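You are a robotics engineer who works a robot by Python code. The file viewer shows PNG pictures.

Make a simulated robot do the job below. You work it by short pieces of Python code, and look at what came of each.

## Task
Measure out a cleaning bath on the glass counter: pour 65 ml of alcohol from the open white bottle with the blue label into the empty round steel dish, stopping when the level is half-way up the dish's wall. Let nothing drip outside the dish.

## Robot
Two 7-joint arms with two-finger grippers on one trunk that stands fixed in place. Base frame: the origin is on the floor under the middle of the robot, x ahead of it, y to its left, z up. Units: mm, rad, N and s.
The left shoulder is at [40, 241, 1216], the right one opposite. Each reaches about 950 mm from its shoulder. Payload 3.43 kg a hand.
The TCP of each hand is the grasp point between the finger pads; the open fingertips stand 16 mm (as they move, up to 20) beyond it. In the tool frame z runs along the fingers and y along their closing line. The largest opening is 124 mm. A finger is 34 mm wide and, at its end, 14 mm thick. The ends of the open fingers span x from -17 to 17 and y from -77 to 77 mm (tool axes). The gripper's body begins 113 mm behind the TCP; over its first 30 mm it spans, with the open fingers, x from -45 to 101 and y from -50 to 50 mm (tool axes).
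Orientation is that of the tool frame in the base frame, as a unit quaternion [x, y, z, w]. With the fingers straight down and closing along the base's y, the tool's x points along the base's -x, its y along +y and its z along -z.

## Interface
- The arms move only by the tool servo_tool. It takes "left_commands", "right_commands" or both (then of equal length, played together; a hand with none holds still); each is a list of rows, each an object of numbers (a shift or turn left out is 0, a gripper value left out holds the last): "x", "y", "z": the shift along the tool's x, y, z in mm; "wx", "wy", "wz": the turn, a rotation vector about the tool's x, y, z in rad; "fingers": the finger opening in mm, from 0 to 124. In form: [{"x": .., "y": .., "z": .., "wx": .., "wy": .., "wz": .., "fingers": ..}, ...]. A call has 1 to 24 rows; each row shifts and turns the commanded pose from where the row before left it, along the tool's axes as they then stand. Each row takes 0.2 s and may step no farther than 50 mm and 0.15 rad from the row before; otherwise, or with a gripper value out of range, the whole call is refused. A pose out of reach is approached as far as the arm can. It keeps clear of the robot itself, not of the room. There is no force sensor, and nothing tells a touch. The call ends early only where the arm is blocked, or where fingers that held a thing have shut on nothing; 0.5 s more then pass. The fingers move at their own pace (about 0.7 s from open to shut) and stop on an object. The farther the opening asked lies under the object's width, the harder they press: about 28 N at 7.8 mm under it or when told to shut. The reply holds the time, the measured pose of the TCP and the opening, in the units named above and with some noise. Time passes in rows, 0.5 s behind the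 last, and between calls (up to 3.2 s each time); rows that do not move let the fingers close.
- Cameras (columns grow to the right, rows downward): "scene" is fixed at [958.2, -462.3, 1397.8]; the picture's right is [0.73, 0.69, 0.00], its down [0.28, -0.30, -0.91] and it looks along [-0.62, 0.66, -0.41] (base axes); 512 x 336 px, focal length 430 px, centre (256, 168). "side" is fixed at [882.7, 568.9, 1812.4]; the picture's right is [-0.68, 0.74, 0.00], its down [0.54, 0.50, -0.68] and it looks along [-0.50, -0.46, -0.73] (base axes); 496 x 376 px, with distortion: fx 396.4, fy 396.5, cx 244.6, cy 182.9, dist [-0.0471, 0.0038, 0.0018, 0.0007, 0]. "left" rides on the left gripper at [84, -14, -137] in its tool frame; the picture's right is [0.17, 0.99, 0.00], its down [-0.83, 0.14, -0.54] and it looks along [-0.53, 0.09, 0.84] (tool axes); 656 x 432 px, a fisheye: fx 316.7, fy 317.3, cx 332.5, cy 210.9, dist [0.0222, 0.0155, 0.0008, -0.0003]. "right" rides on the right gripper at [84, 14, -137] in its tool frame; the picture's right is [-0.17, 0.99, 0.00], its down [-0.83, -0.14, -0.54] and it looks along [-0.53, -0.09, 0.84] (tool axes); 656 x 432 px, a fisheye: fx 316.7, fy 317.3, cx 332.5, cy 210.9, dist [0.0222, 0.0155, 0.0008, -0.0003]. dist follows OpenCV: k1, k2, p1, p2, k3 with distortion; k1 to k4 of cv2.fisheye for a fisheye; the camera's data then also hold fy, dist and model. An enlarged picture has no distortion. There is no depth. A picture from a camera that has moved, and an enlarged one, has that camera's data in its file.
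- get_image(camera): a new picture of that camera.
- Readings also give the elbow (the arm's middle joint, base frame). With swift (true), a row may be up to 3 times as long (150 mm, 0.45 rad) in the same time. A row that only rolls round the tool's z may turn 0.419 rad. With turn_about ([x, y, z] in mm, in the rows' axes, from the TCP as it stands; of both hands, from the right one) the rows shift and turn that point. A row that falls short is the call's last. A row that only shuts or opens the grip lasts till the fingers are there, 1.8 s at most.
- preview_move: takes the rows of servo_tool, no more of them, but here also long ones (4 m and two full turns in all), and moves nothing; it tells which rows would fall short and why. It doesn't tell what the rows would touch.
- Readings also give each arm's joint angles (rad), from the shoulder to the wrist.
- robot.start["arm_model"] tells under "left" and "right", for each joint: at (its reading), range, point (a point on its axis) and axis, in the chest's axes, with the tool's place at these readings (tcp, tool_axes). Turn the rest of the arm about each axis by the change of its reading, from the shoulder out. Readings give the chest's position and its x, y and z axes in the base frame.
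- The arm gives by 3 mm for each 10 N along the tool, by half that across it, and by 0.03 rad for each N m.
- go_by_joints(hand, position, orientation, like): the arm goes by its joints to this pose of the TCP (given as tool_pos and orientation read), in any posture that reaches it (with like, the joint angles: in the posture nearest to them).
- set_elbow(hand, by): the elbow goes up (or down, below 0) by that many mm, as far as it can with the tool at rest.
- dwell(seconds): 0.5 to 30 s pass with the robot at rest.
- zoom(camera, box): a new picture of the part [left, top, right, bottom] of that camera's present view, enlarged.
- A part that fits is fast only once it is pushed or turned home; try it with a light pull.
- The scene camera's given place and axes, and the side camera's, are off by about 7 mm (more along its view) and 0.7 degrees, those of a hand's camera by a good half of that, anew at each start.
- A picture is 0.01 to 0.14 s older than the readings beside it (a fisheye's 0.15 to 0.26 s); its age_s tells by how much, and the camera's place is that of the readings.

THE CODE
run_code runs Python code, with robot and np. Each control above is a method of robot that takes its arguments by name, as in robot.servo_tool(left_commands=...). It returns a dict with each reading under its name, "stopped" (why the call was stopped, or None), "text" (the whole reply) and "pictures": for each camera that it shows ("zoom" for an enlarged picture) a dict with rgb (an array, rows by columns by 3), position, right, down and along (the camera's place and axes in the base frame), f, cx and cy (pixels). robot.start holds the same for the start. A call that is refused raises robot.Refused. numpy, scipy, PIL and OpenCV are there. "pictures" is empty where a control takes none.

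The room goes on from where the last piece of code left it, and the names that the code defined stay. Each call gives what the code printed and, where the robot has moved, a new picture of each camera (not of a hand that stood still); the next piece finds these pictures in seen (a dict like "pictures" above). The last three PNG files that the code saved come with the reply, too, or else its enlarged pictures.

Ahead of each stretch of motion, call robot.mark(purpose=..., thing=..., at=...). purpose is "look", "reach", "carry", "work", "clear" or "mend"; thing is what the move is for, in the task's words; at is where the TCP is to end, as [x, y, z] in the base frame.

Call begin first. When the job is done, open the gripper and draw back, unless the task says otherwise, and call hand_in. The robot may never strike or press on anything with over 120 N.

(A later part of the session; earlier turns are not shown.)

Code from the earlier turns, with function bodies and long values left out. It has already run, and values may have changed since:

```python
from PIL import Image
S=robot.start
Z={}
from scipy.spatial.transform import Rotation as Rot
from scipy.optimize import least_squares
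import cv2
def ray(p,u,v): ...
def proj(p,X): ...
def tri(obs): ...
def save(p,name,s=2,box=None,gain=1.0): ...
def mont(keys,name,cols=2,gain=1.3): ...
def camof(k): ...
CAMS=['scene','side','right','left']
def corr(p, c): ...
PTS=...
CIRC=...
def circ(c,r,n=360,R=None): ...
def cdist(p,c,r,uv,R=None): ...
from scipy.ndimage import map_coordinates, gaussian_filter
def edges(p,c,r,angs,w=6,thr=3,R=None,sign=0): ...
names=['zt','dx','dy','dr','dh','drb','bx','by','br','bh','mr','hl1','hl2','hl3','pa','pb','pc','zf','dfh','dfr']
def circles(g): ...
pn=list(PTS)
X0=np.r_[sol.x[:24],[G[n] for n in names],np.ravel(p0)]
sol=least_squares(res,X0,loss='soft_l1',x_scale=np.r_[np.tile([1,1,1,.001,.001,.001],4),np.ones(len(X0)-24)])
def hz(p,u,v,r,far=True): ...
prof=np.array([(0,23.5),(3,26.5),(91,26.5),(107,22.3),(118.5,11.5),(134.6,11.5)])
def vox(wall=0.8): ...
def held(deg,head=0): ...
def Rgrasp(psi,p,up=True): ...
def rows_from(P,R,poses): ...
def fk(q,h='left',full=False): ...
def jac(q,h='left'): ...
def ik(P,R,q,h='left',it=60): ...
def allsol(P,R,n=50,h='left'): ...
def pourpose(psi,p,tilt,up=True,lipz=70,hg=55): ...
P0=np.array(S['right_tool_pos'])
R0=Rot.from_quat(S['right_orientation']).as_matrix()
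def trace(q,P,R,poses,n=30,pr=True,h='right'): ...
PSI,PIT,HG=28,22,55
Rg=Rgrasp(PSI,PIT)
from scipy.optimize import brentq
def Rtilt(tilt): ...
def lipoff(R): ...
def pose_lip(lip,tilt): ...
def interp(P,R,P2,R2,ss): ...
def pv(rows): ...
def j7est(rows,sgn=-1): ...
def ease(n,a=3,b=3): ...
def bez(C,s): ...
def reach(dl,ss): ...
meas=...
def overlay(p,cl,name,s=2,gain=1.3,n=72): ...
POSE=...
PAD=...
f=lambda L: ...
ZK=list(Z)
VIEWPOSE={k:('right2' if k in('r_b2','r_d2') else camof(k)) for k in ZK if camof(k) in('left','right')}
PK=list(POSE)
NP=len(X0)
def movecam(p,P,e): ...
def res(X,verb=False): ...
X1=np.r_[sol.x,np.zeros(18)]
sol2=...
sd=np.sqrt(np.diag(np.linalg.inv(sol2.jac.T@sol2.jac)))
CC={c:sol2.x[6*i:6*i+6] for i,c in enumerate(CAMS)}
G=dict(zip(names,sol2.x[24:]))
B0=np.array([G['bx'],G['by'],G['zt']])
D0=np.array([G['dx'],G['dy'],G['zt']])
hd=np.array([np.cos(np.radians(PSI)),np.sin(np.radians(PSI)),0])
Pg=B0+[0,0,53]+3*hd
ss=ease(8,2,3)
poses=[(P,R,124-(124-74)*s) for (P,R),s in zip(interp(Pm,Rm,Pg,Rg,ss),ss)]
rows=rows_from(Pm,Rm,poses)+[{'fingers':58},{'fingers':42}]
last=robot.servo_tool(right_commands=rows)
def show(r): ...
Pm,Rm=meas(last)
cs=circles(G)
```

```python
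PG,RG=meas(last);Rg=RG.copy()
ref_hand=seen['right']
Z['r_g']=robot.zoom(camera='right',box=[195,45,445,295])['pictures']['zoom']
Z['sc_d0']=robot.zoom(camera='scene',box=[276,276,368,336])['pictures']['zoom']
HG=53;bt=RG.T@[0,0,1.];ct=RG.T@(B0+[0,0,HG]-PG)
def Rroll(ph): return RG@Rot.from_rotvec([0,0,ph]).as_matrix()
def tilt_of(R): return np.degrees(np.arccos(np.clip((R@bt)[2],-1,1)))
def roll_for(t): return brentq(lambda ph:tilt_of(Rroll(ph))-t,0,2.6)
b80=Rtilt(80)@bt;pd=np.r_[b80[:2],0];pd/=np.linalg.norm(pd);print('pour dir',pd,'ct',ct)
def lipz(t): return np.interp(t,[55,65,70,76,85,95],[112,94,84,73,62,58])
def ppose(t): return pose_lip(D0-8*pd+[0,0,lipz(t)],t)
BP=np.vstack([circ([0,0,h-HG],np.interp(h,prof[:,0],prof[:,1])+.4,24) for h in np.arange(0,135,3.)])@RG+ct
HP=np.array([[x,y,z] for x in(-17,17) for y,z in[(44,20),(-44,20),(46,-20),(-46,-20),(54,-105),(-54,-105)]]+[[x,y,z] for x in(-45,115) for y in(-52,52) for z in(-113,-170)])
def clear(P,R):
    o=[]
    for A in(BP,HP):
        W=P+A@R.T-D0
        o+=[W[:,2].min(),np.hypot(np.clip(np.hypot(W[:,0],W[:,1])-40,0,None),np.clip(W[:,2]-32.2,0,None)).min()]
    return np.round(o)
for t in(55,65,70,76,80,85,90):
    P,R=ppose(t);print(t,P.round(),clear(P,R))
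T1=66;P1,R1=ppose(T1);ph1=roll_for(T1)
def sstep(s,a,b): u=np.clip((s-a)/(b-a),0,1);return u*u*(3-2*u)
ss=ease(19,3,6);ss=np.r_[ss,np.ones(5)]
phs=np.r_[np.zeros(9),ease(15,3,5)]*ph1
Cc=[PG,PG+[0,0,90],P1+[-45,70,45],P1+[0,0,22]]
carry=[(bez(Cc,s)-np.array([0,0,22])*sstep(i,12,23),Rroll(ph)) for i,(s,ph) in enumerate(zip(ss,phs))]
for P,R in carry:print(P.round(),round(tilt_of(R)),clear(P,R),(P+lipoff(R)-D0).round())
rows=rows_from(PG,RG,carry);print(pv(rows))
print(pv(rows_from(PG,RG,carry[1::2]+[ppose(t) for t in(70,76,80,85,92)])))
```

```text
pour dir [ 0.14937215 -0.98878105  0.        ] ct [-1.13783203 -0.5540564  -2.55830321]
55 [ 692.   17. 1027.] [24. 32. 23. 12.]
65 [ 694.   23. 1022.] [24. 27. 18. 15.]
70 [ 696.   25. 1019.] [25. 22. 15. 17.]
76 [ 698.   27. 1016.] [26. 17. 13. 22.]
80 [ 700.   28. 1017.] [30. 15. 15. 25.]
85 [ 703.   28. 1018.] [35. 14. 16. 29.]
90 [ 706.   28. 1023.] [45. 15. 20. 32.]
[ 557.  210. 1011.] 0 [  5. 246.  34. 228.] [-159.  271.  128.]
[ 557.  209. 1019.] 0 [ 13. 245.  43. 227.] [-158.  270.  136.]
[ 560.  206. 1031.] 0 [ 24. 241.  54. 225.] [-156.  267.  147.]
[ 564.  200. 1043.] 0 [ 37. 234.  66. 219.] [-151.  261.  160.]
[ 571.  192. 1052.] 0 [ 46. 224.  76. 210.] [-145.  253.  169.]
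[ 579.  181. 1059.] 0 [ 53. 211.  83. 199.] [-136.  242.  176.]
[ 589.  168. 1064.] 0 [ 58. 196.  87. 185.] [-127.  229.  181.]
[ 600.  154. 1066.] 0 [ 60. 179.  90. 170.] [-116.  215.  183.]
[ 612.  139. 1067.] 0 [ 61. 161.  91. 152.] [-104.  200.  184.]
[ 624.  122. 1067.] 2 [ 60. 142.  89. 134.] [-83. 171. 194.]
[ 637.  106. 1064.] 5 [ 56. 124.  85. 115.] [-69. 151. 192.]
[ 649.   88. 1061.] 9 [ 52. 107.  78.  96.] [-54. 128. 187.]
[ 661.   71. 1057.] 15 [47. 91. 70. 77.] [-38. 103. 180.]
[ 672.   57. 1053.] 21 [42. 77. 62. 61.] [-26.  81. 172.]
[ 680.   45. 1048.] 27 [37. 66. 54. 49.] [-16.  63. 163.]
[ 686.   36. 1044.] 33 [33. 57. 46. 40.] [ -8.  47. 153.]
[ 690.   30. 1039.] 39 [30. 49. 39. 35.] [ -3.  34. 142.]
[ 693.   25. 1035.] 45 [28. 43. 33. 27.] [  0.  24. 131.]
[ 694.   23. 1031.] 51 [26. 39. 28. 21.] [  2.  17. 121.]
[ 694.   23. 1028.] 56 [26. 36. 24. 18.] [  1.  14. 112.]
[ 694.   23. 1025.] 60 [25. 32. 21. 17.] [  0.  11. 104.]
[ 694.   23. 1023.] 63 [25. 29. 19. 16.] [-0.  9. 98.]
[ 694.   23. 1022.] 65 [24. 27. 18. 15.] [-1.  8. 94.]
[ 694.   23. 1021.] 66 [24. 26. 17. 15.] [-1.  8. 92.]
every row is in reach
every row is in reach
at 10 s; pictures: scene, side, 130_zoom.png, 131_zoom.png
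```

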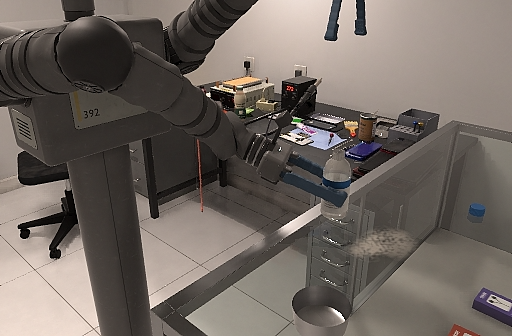

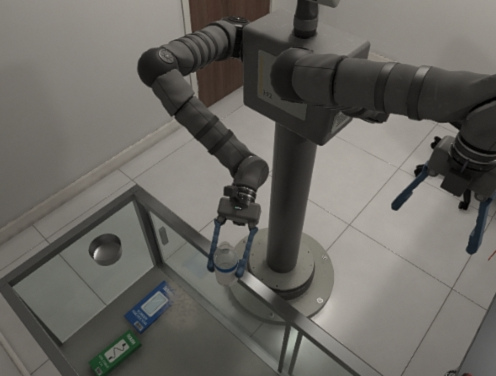

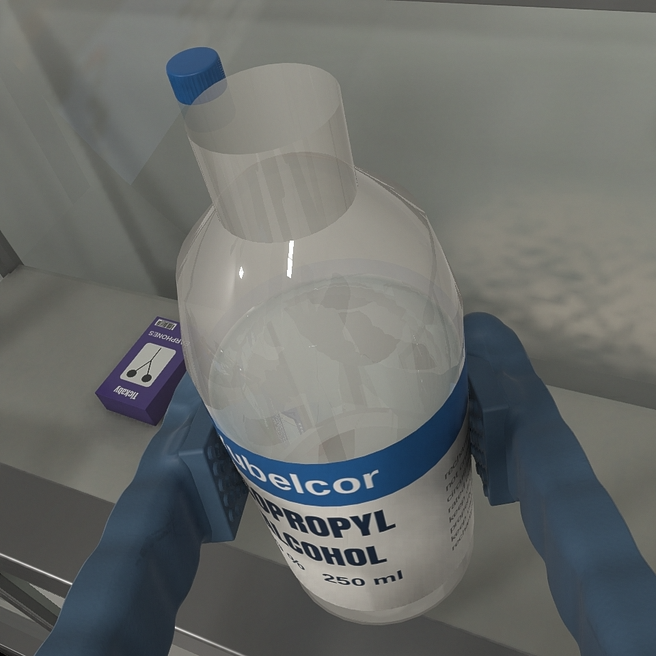

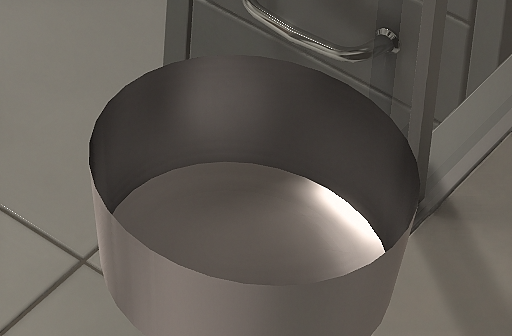

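```python
T1=62;P1,R1=ppose(T1);P1=P1+[0,0,5];ph1=roll_for(T1)
phs=np.r_[np.zeros(9),ease(15,3,5)]*ph1
Cc=[PG,PG+[0,0,80],P1+[-45,70,38],P1+[0,0,18]]
carry=[(bez(Cc,s)-np.array([0,0,18])*sstep(i,12,23),Rroll(ph)) for i,(s,ph) in enumerate(zip(ss,phs))]
rows=rows_from(PG,RG,carry);t=pv(rows);print(t)
assert t.startswith('every')
robot.mark(purpose='carry',thing='open white bottle with the blue label',at=[float(v) for v in P1])
last=robot.servo_tool(right_commands=rows);show(last)
CMD=[P1,R1]
def state():
    Pm,Rm=meas(last);print('tilt',round(tilt_of(Rm),2),'cmd',round(tilt_of(CMD[1]),2),'lip-dish',(Pm+lipoff(Rm)-D0).round(1),'err',(Pm-CMD[0]).round(1))
def bcircs():
    Pm,Rm=meas(last);Q=Rm@RG.T
    return [(Pm+Rm@ct+Q@[0,0,h-HG],r,Q) for h,r in[(G['bh'],G['mr']),(G['hl1'],G['br']),(G['hl3'],G['br'])]]
def wallr(h): return 36.05+(40-36.05)*h/G['dh']
def dcircs(hs=(0,G['dh'])): return [(D0+[0,0,h],wallr(h)) for h in hs]
state()
a=robot.zoom(camera='scene',box=[230,206,430,336])['pictures']['zoom']
b=robot.zoom(camera='side',box=[50,195,180,293])['pictures']['zoom']
c=robot.zoom(camera='right',box=[195,45,445,295])['pictures']['zoom']
overlay(corr(a,CC['scene']),bcircs()+dcircs(),'a.png',n=36)
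overlay(corr(b,CC['side']),bcircs()+dcircs(),'b.png',n=36)
mont([Z['r_g']['rgb'],c['rgb']],'c.png')
```

```text
every row is in reach
clock: 14.8
right_tool_pos: [692.4, 19.7, 1027.1]
right_orientation: [0.78, -0.277, 0.379, -0.414]
right_finger_gap: 49.8
right_joint angles: [1.574, 0.494, -1.848, 1.789, 0.45, -0.901, -0.159]
right_elbow: [376.8, -388.6, 1207.2]
right joints allow a turn about the tool's z of: [4.712, -3.665] None
tilt 61.89 cmd 62.0 lip-dish [ -2.6   6.4 103.2] err [-0.8 -1.5 -1.3]
at 15 s; pictures: scene, right, side, a.png, b.png, c.png
```

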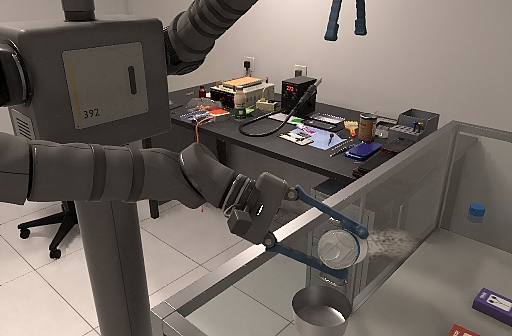

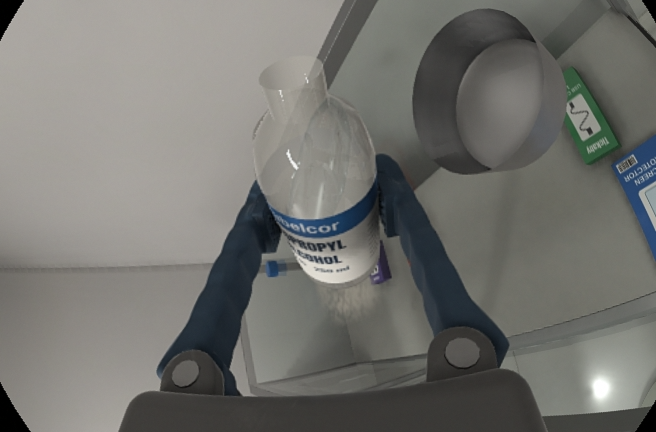

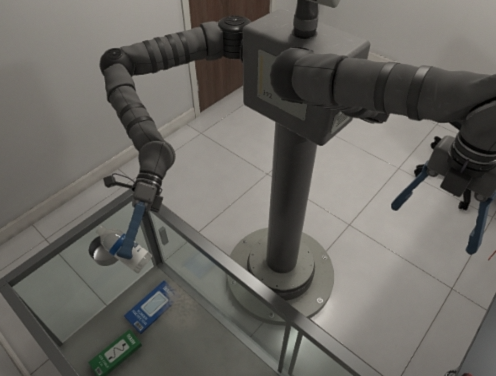

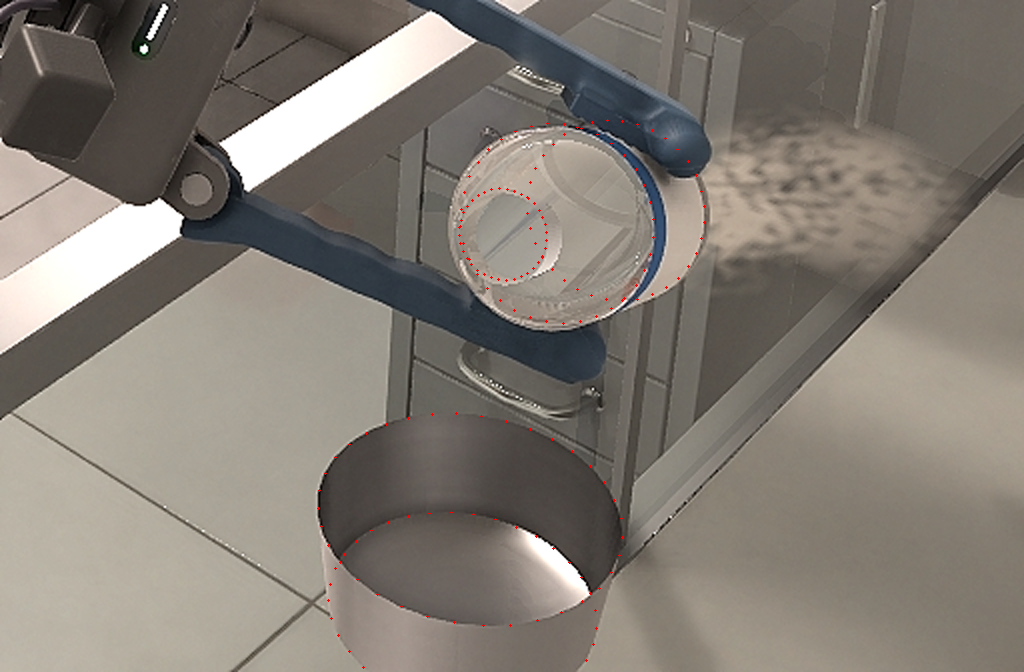

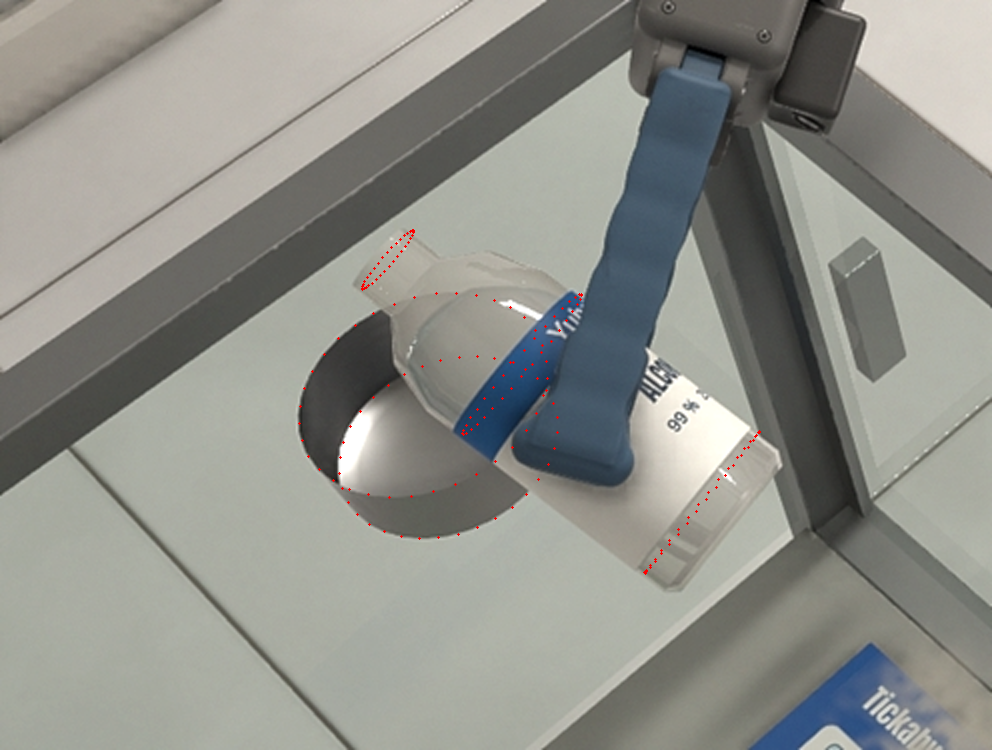

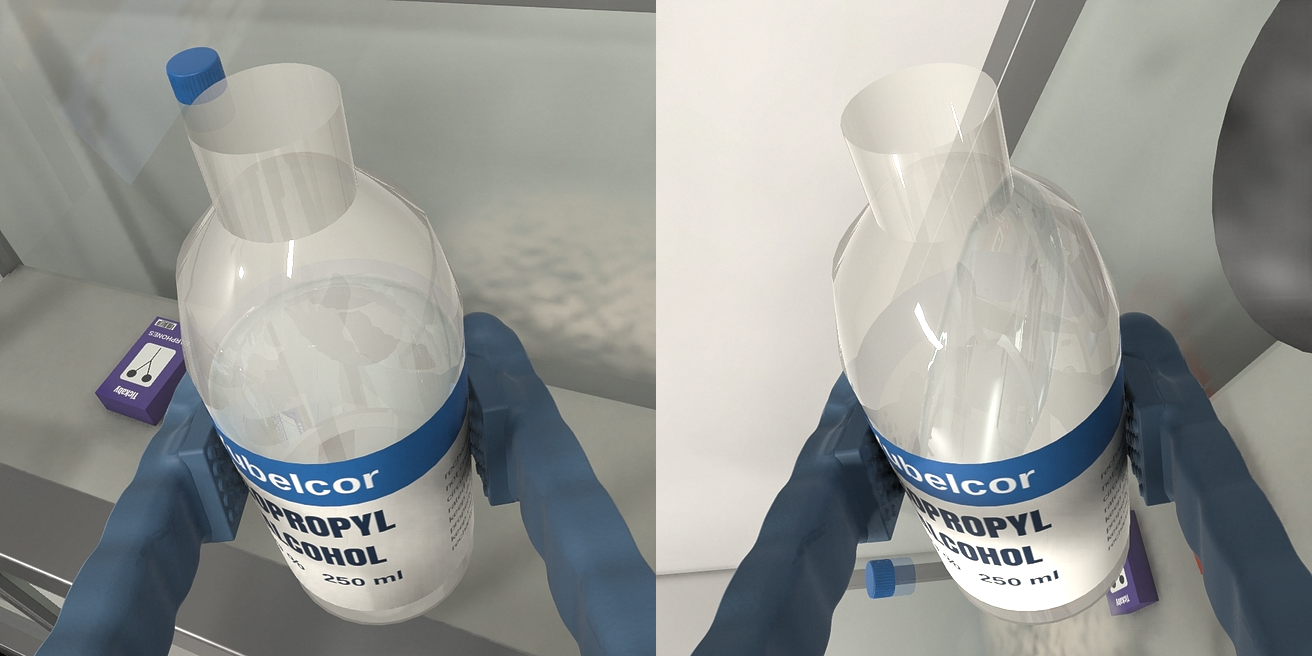

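```python
def ppose(t):
    return pose_lip(D0-10*pd+[1,0,lipz(t)+2],t)
def tilt_to(ts):
    global last,CMD
    poses=[ppose(t) for t in ts]
    robot.mark(purpose='work',thing='pour alcohol from the bottle into the round steel dish',at=[float(v) for v in poses[-1][0]])
    last=robot.servo_tool(right_commands=rows_from(CMD[0],CMD[1],poses));CMD=list(poses[-1][:2]);show(last);state()
tilt_to([63.5,66,69,71.5,73.5,75,76.3,77.4,78.4,79.3,80,80.5])
def look():
    a=robot.zoom(camera='scene',box=[276,276,368,336])['pictures']['zoom']
    c=robot.zoom(camera='right',box=[270,0,540,230])['pictures']['zoom']
    b=robot.zoom(camera='side',box=[65,210,160,282])['pictures']['zoom']
    return a,b,c
a,b,c=look()
save(a,'a.png',2,gain=1.4);save(b,'b.png',2,gain=1.3);save(c,'c.png',1.5,gain=1.3)
```

```text
clock: 17.7
right_tool_pos: [700.8, 28.4, 1017.2]
right_orientation: [0.717, -0.416, 0.295, -0.475]
right_finger_gap: 49.8
right_joint angles: [1.447, 0.48, -1.703, 1.742, 0.475, -0.92, 0.065]
right_elbow: [375.0, -385.8, 1168.3]
right joints allow a turn about the tool's z of: [4.189, -4.189] None
tilt 80.64 cmd 80.5 lip-dish [-1.   8.6 67.4] err [-0.  -1.2 -1.9]
at 20 s; pictures: scene, right, side, a.png, b.png, c.png
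```

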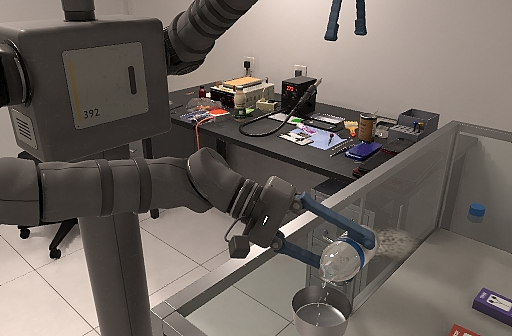

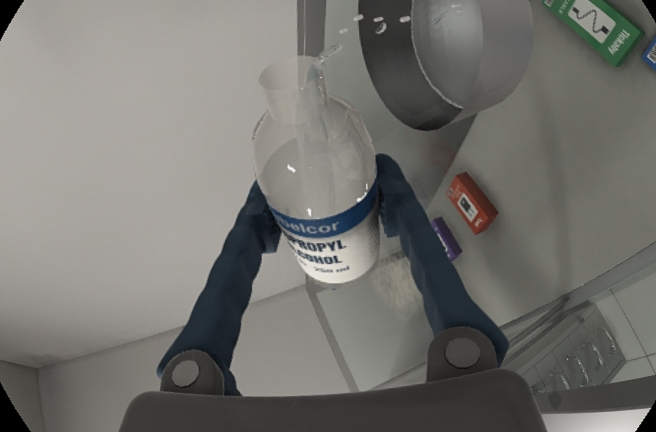

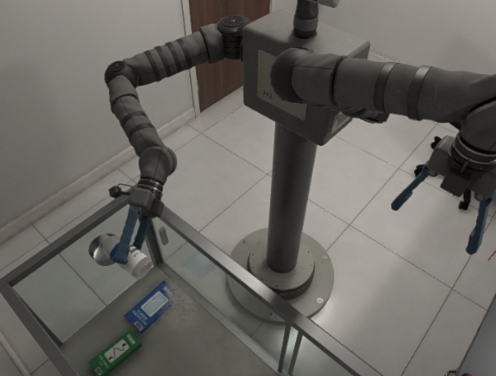

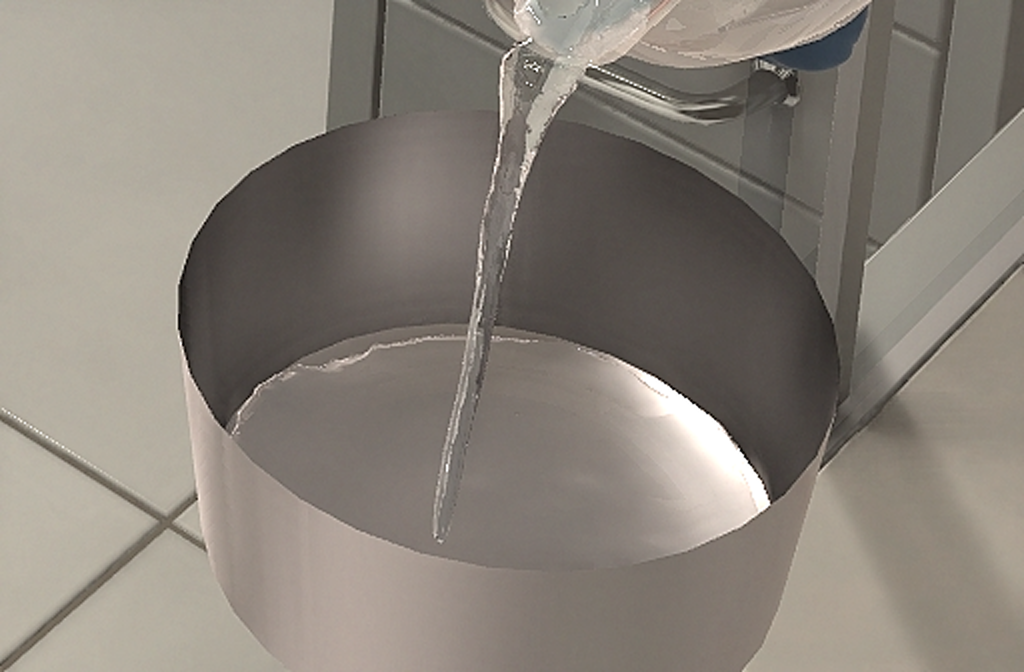

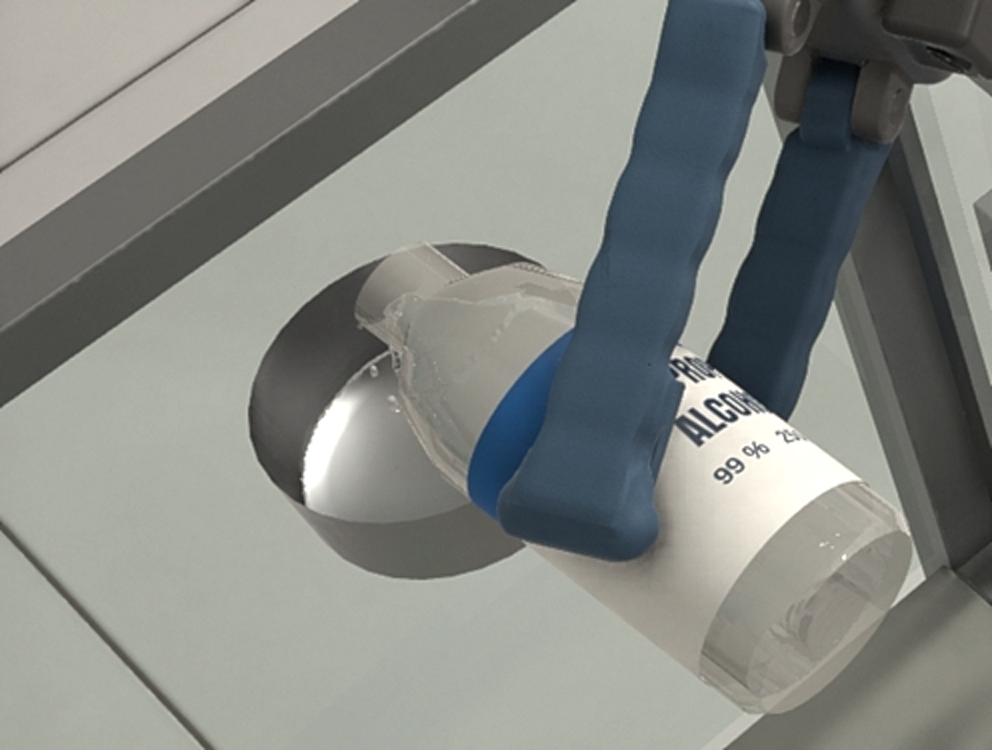

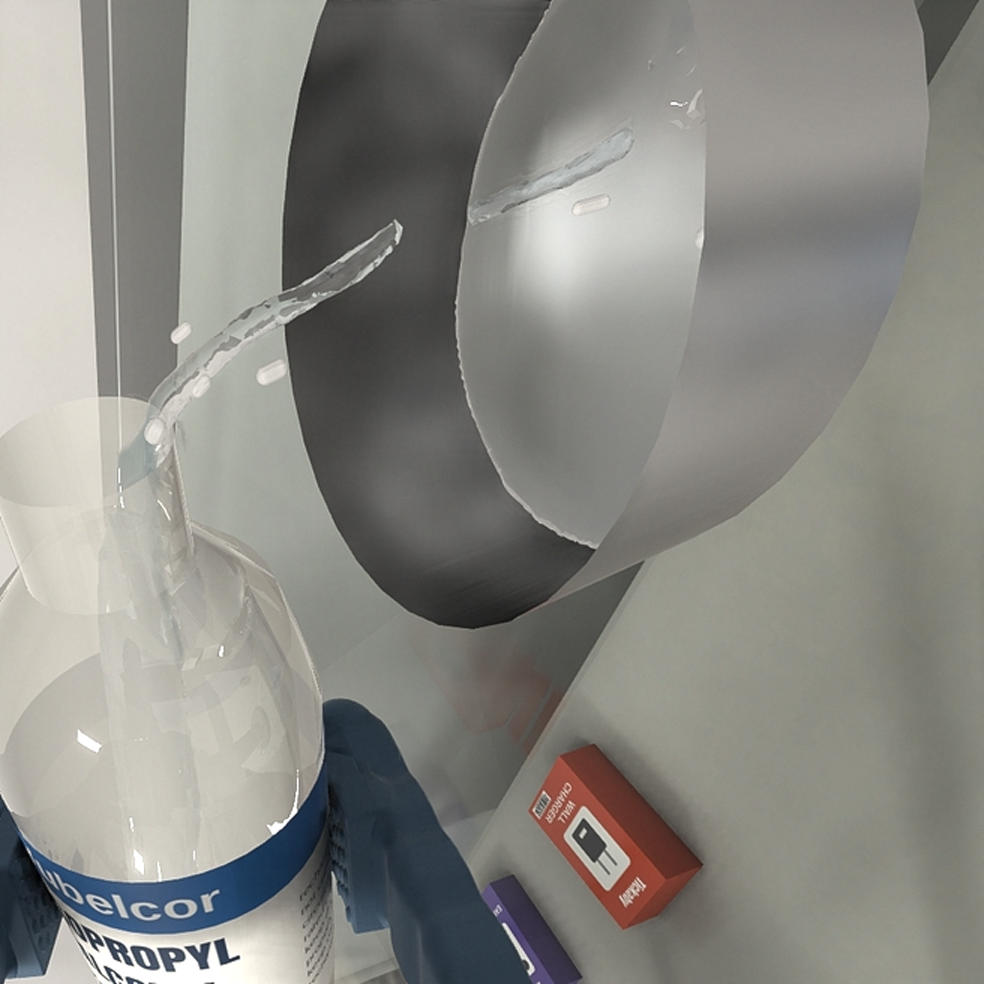

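```python
def look2():
    ra=robot.zoom(camera='scene',box=[276,276,368,336]);rc=robot.zoom(camera='right',box=[345,0,505,140])
    print(ra['text'],rc['text'])
    return ra['pictures']['zoom'],rc['pictures']['zoom']
a,c=look2()
def unwrap(p,az0,span=60,D=None):
    D=D0 if D is None else D
    hs=np.arange(35,-3,-.1);an=np.radians(az0+np.linspace(span,-span,700))
    Hh,A=np.meshgrid(hs,an,indexing='ij');r=wallr(Hh)
    q=proj(p,(D+np.stack([r*np.cos(A),r*np.sin(A),Hh],-1)).reshape(-1,3)).reshape(Hh.shape+(2,)).astype(np.float32)
    return cv2.remap(p['rgb'],q[...,0],q[...,1],cv2.INTER_CUBIC),hs
def azof(p): v=D0-p['position'];return np.degrees(np.arctan2(v[1],v[0]))
def ruler(ps,name,gain=2.0):
    ims=[]
    for p in ps:
        u,hs=unwrap(p,azof(p));u=np.clip(u*gain,0,255).astype(np.uint8)
        for h in range(0,34,2):
            y=int(round((35-h)*10));cv2.line(u,(0,y),(25 if h%8==0 else 12,y),(255,0,0),1);cv2.line(u,(688,y),(699,y),(255,0,0),1);cv2.line(u,(347,y),(353,y),(255,0,0),1)
            if h%4==0:cv2.putText(u,str(h),(28,y+4),0,.4,(255,255,0),1)
        ims.append(u)
    Image.fromarray(np.vstack(ims)).save(name)
save(a,'a.png',2,gain=1.4);save(c,'b.png',1.3,gain=1.3)
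ruler([corr(a,CC['scene']),corr(c,CC['right'])],'c.png')
```

```text
5.57 times; it has an f, cx and cy of its own 3.11 times; it has an f, cx and cy of its own
at 25 s; pictures: a.png, b.png, c.png
```

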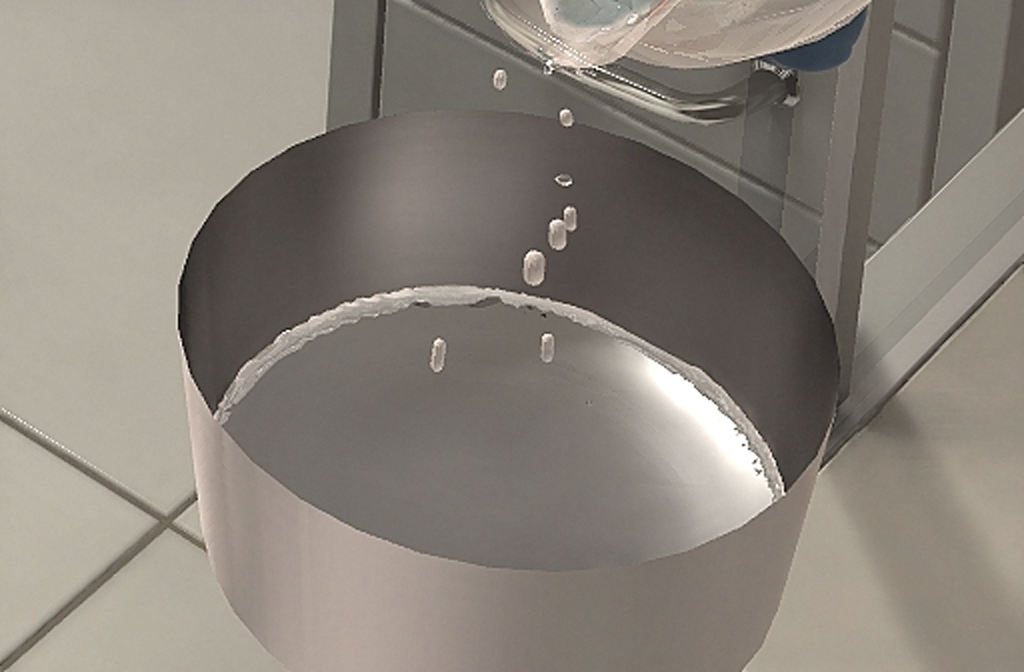

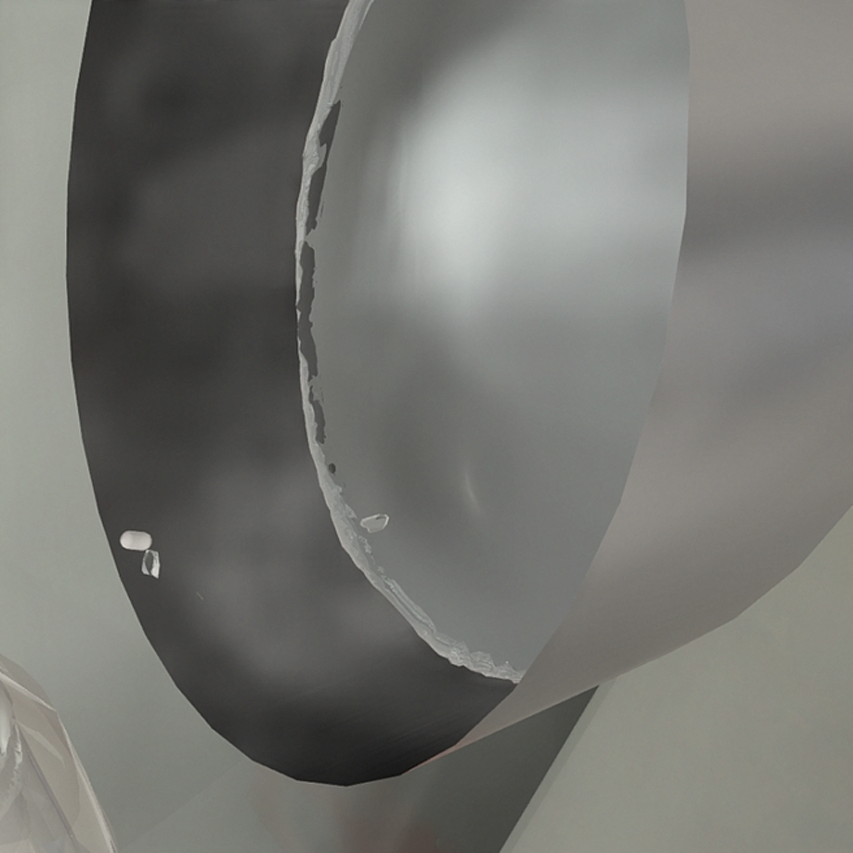

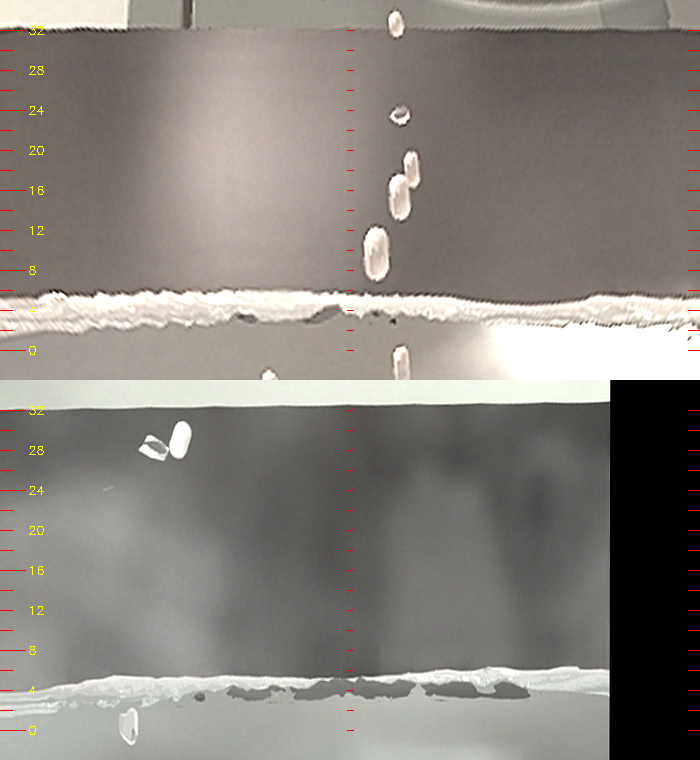

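```python
def level(p,cols=slice(120,580)):
    u,hs=unwrap(p,azof(p));g=gaussian_filter(np.log(u.astype(float).mean(2)+10),(1.5,3));d=g[2:]-g[:-2];h=hs[1:-1]
    m=(h<27)&(h>1);L=h[m][np.argmax(d[m][:,cols],0)]
    m=(h>29);Rr=h[m][np.argmax(np.abs(d[m][:,cols]),0)]
    return np.percentile(L,[25,50,75]).round(1).tolist(),round(float(np.median(Rr)),1)
def sc_level():
    a=robot.zoom(camera='scene',box=[276,276,368,336])['pictures']['zoom'];print('scene level',level(corr(a,CC['scene'])));return a
def r_level():
    c=robot.zoom(camera='right',box=[325,0,485,140])['pictures']['zoom'];print('hand level',level(corr(c,CC['right']),slice(120,480)));return c
a0=sc_level()
def ppose(t):
    return pose_lip(D0-np.interp(t,[80.5,84],[10,13])*pd+[1,0,lipz(t)+2],t)
tilt_to([81.0,81.6,82.2,82.7,83.2,83.6,84.0,84.3])
last=robot.dwell(seconds=1.5);print(last['clock'])
a=sc_level();c=r_level()
save(a,'a.png',2,gain=1.4);save(c,'b.png',1.3,gain=1.3)
ruler([corr(a,CC['scene']),corr(c,CC['right'])],'c.png')
```

```text
scene level ([5.6, 5.7, 6.0], 32.2)
clock: 31.1
right_tool_pos: [700.7, 29.7, 1020.0]
right_orientation: [0.703, -0.441, 0.275, -0.486]
right_finger_gap: 49.8
right_joint angles: [1.442, 0.478, -1.693, 1.737, 0.482, -0.913, 0.12]
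right_elbow: [375.3, -381.2, 1167.5]
right joints allow a turn about the tool's z of: [4.014, -4.189] None
tilt 84.33 cmd 84.3 lip-dish [-2.6  9.7 64.9] err [-1.7 -3.2  0.1]
33.0
scene level ([9.8, 10.6, 10.7], 32.2)
hand level ([10.0, 10.2, 10.3], 31.4)
at 35 s; pictures: scene, right, side, a.png, b.png, c.png
```

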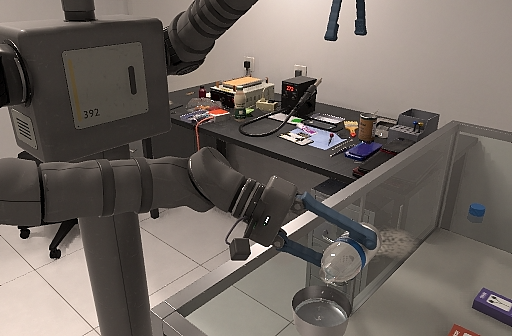

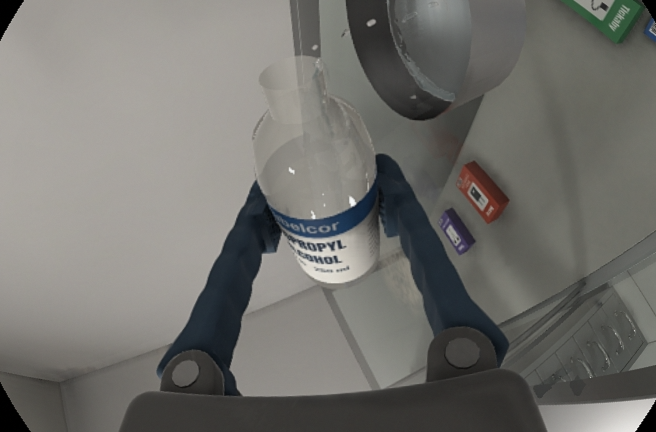

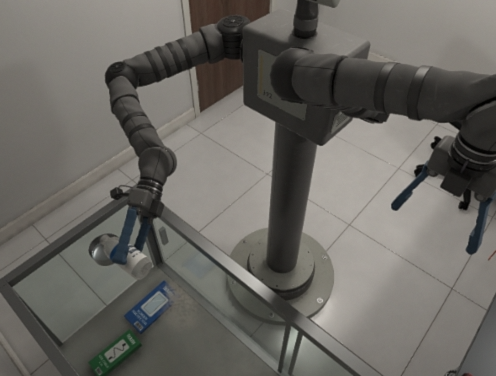

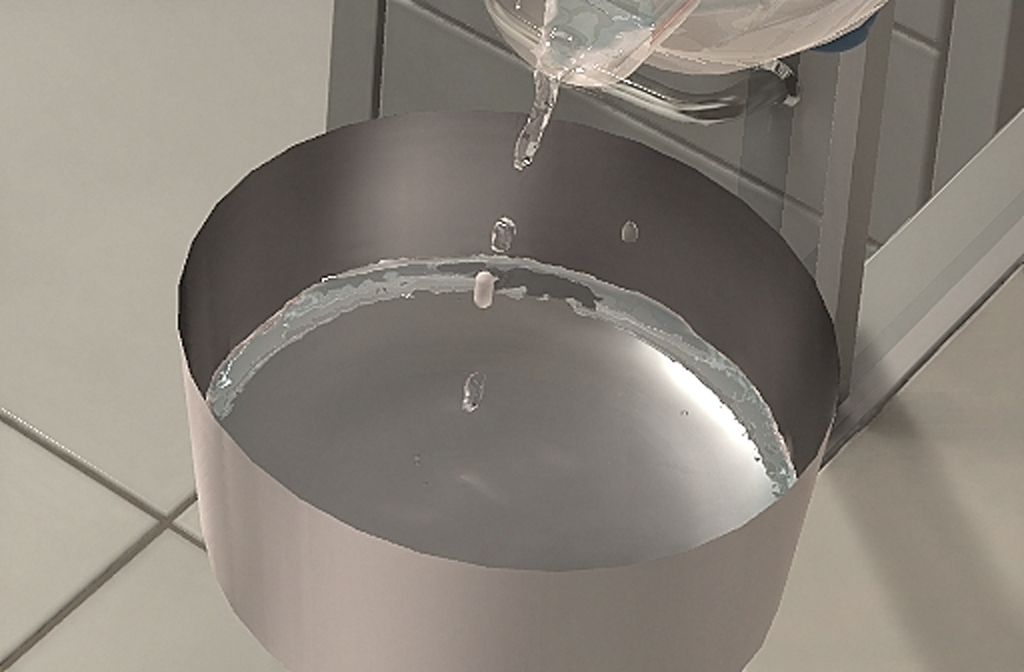

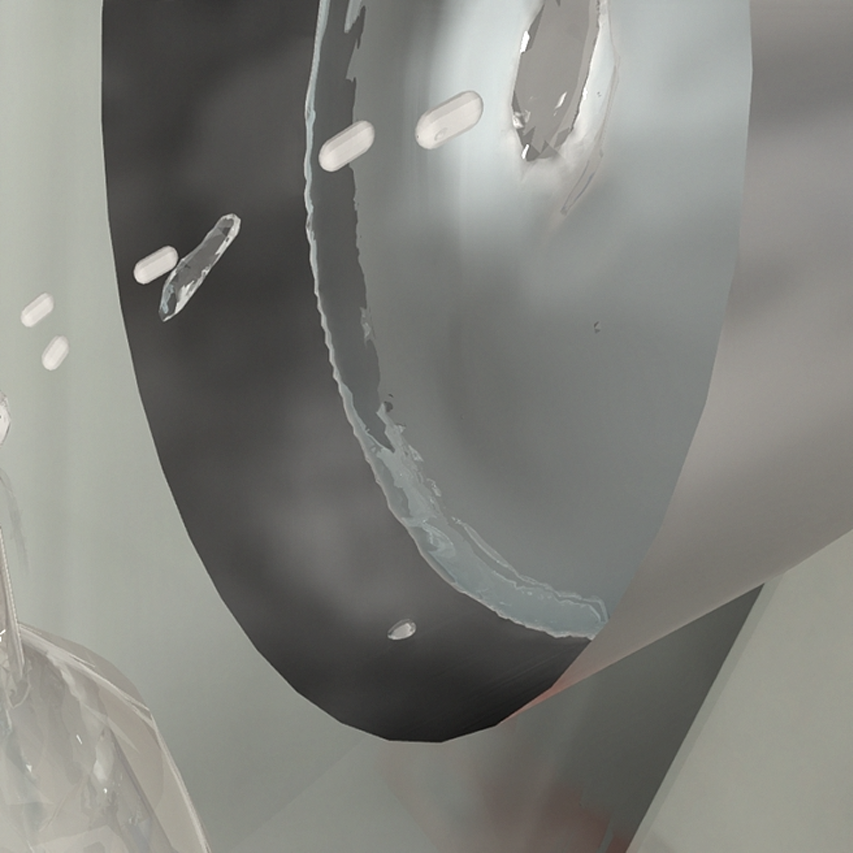

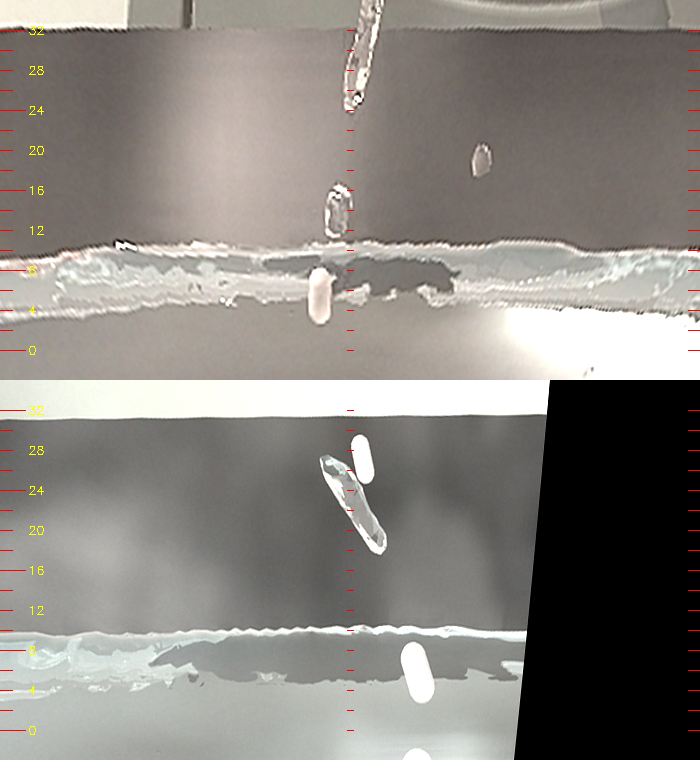

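```python
a=sc_level();c=r_level()
save(a,'a.png',2,gain=1.4)
ruler([corr(a,CC['scene']),corr(c,CC['right'])],'c.png')
```

```text
scene level ([12.1, 13.0, 13.1], 32.2)
hand level ([12.2, 12.4, 12.6], 31.4)
at 40 s; pictures: a.png, c.png
```

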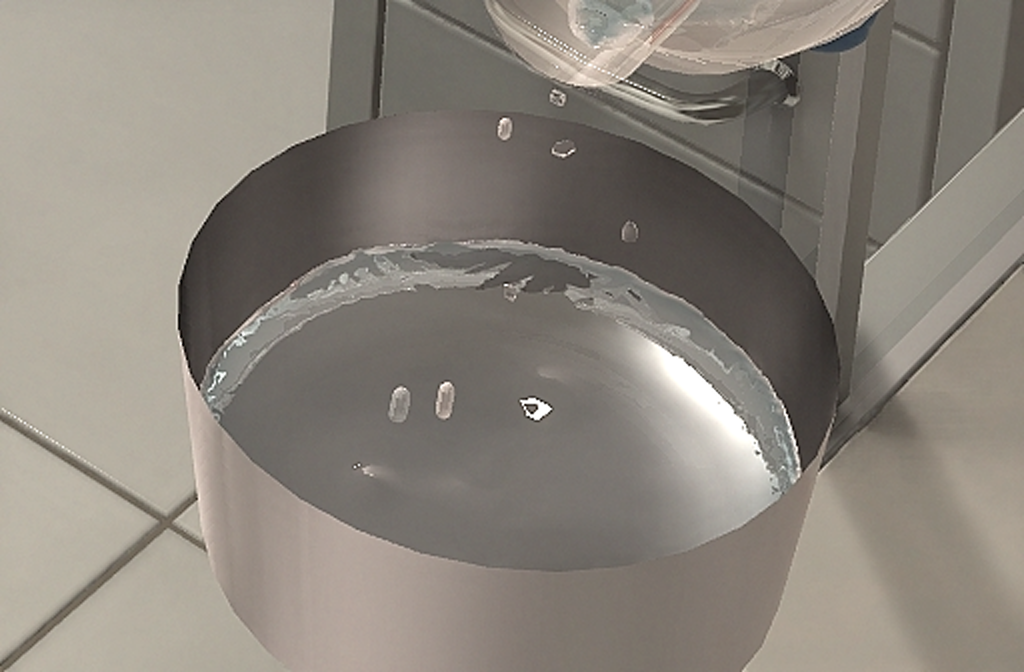

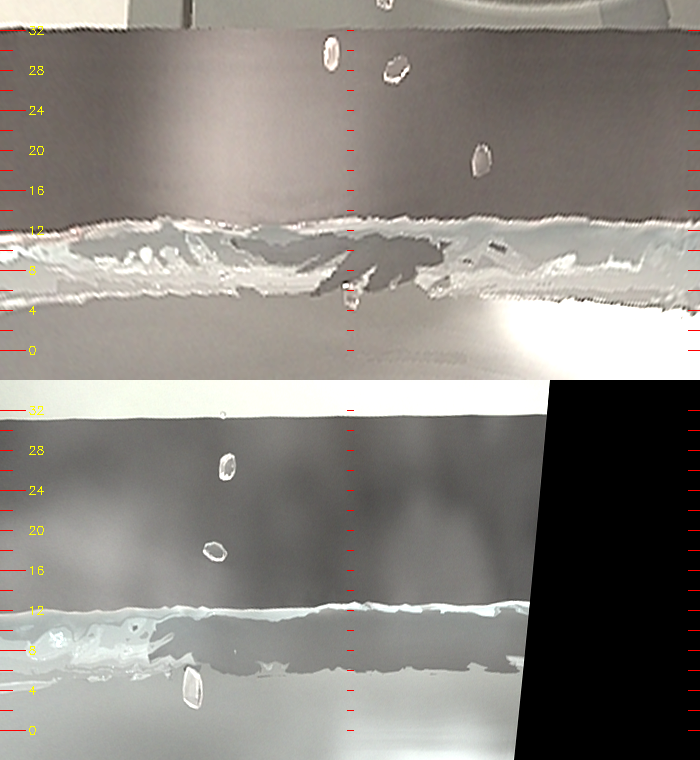

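```python
def lv():
    global a
    a=robot.zoom(camera='scene',box=[276,276,368,336])['pictures']['zoom'];L=level(corr(a,CC['scene']));print(L);return L[0][1]
L0=lv()
T=84.3+np.clip((15.6-L0)/2.0+.55,.3,2.0)
if L0<15.2:
    tilt_to(list(84.3+(T-84.3)*ease(4,1,1)))
    hist=[]
    for i in range(30):
        hist.append(lv())
        if hist[-1]>=15.3 and (len(hist)<2 or hist[-2]>=14.7):break
def ppose_back(t): return pose_lip(D0-np.interp(t,[70,84],[8,13])*pd+[1,0,lipz(t)+2],t)
ppose_f=ppose;ppose=ppose_back
tilt_to([83.5,80,76,73,71,70])
L1=lv();c=r_level()
save(a,'a.png',2,gain=1.4)
ruler([corr(a,CC['scene']),corr(c,CC['right'])],'c.png')
```

```text
([13.1, 13.3, 13.5], 32.2)
clock: 44.9
right_tool_pos: [702.4, 30.2, 1020.2]
right_orientation: [0.692, -0.454, 0.27, -0.491]
right_finger_gap: 49.8
right_joint angles: [1.429, 0.476, -1.677, 1.731, 0.483, -0.922, 0.145]
right_elbow: [376.9, -382.2, 1164.2]
right joints allow a turn about the tool's z of: [4.014, -4.189] None
tilt 86.06 cmd 86.0 lip-dish [-2.5 10.2 62.7] err [-1.  -2.6 -0.8]
([13.3, 13.5, 13.8], 32.2)
([8.9, 14.3, 14.6], 32.2)
([9.3, 15.3, 15.4], 32.2)
([14.0, 14.5, 14.7], 32.2)
([14.4, 14.6, 15.2], 32.2)
([14.1, 14.8, 15.3], 32.2)
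([14.4, 14.7, 15.2], 32.2)
([15.3, 15.6, 15.8], 32.2)
clock: 51.6
right_tool_pos: [695.5, 23.5, 1017.8]
right_orientation: [0.756, -0.339, 0.342, -0.444]
right_finger_gap: 49.8
right_joint angles: [1.51, 0.489, -1.785, 1.766, 0.452, -0.906, -0.059]
right_elbow: [379.3, -387.1, 1187.2]
right joints allow a turn about the tool's z of: [4.363, -3.84] None
tilt 70.34 cmd 70.0 lip-dish [-1.6  6.3 82.4] err [-1.1 -1.5 -3.1]
([8.4, 13.1, 14.3], 32.2)
hand level ([10.2, 11.2, 15.0], 34.0)
at 52 s; pictures: scene, right, side, a.png, c.png
```

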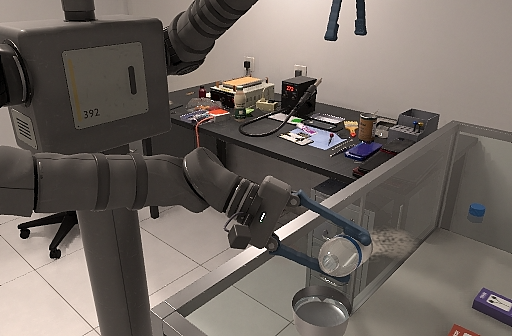

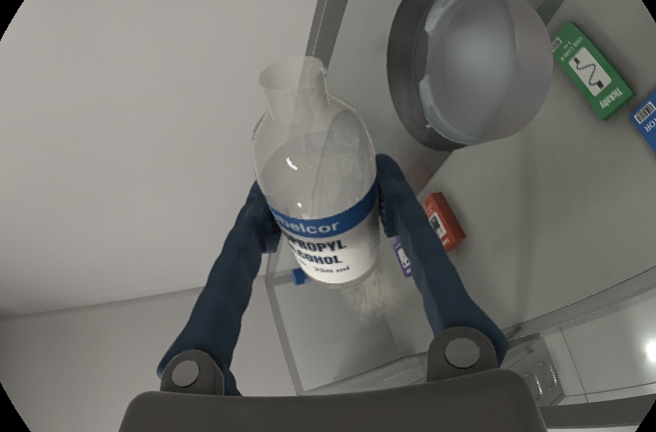

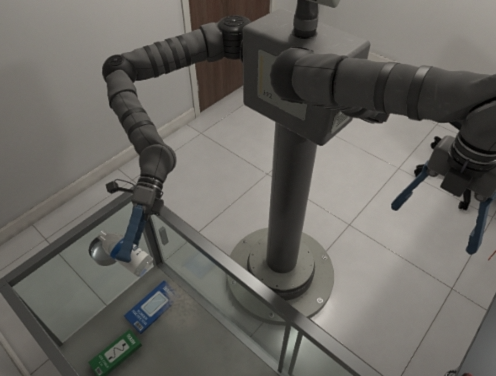

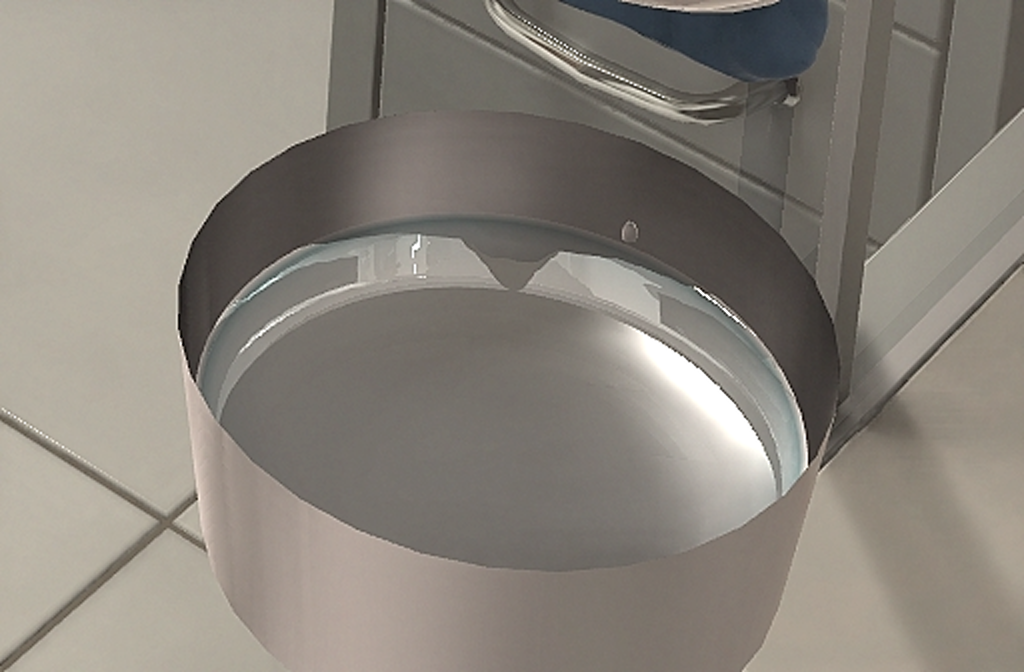

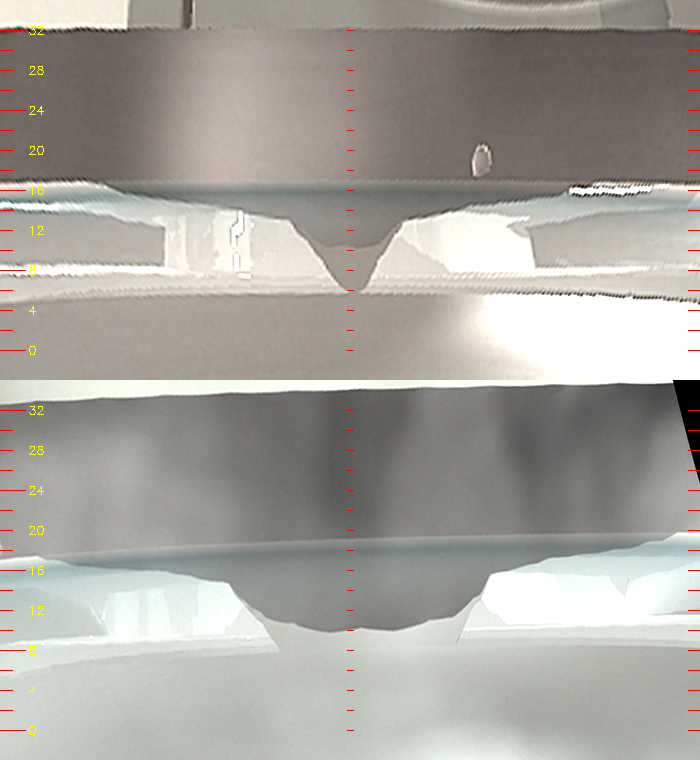

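```python
Pa,Ra=CMD;pha=roll_for(70)
Pend=PG+[0,0,9]
phs=pha*(1-np.r_[ease(15,3,4),np.ones(9)])
ss=np.r_[np.zeros(6),ease(18,5,4)]
Cc=[Pa+[0,0,26],Pa+[-45,70,45],PG+[0,0,75],Pend]
back=[(bez(Cc,s)-np.array([0,0,26])*(1-sstep(i,-2,9)),Rroll(ph)) for i,(s,ph) in enumerate(zip(ss,phs))]
print(np.min([clear(P,R) for P,R in back[:-4]],0))
rows=rows_from(Pa,Ra,back);t=pv(rows);print(t);assert t.startswith('every')
robot.mark(purpose='carry',thing='open white bottle with the blue label',at=[float(v) for v in PG])
last=robot.servo_tool(right_commands=rows);show(last)
assert last['stopped'] is None
Pm,Rm=meas(last);print(Pm-PG,Rot.from_matrix(Rm@RG.T).as_rotvec())
last=robot.servo_tool(right_commands=rows_from(Pm,Rm,interp(Pm,Rm,PG-[0,0,1.0],RG,[.45,.8,1.0])));show(last)
Pm,Rm=meas(last);print(Pm-PG,Rot.from_matrix(Rm@RG.T).as_rotvec())
a=robot.zoom(camera='scene',box=[270,140,400,228])['pictures']['zoom']
c=robot.zoom(camera='right',box=[195,45,445,295])['pictures']['zoom']
overlay(corr(a,CC['scene']),list(circles(G).values()),'a.png',n=36)
mont([Z['r_g']['rgb'],c['rgb']],'c.png')
```

```text
[28. 27. 19. 17.]
every row is in reach
clock: 57.1
right_tool_pos: [556.7, 207.9, 1013.5]
right_orientation: [0.804, 0.201, 0.543, -0.138]
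right_finger_gap: 49.8
right_joint angles: [1.854, -0.126, -2.136, 1.822, 0.73, -1.36, -0.632]
right_elbow: [390.9, -166.6, 1297.9]
right joints allow a turn about the tool's z of: [4.014, -0.873] None
[ 0.  -1.8  7.2] [ 0.00619653  0.00271735 -0.00305327]
clock: 57.9
right_tool_pos: [556.3, 209.9, 1005.8]
right_orientation: [0.803, 0.202, 0.544, -0.133]
right_finger_gap: 49.8
right_joint angles: [1.838, -0.138, -2.145, 1.808, 0.719, -1.368, -0.628]
right_elbow: [387.6, -168.1, 1293.8]
right joints allow a turn about the tool's z of: [4.014, -0.873] None
[-0.4  0.2 -0.5] [-0.00223912 -0.00228714 -0.00674536]
at 58 s; pictures: scene, right, side, a.png, c.png
```

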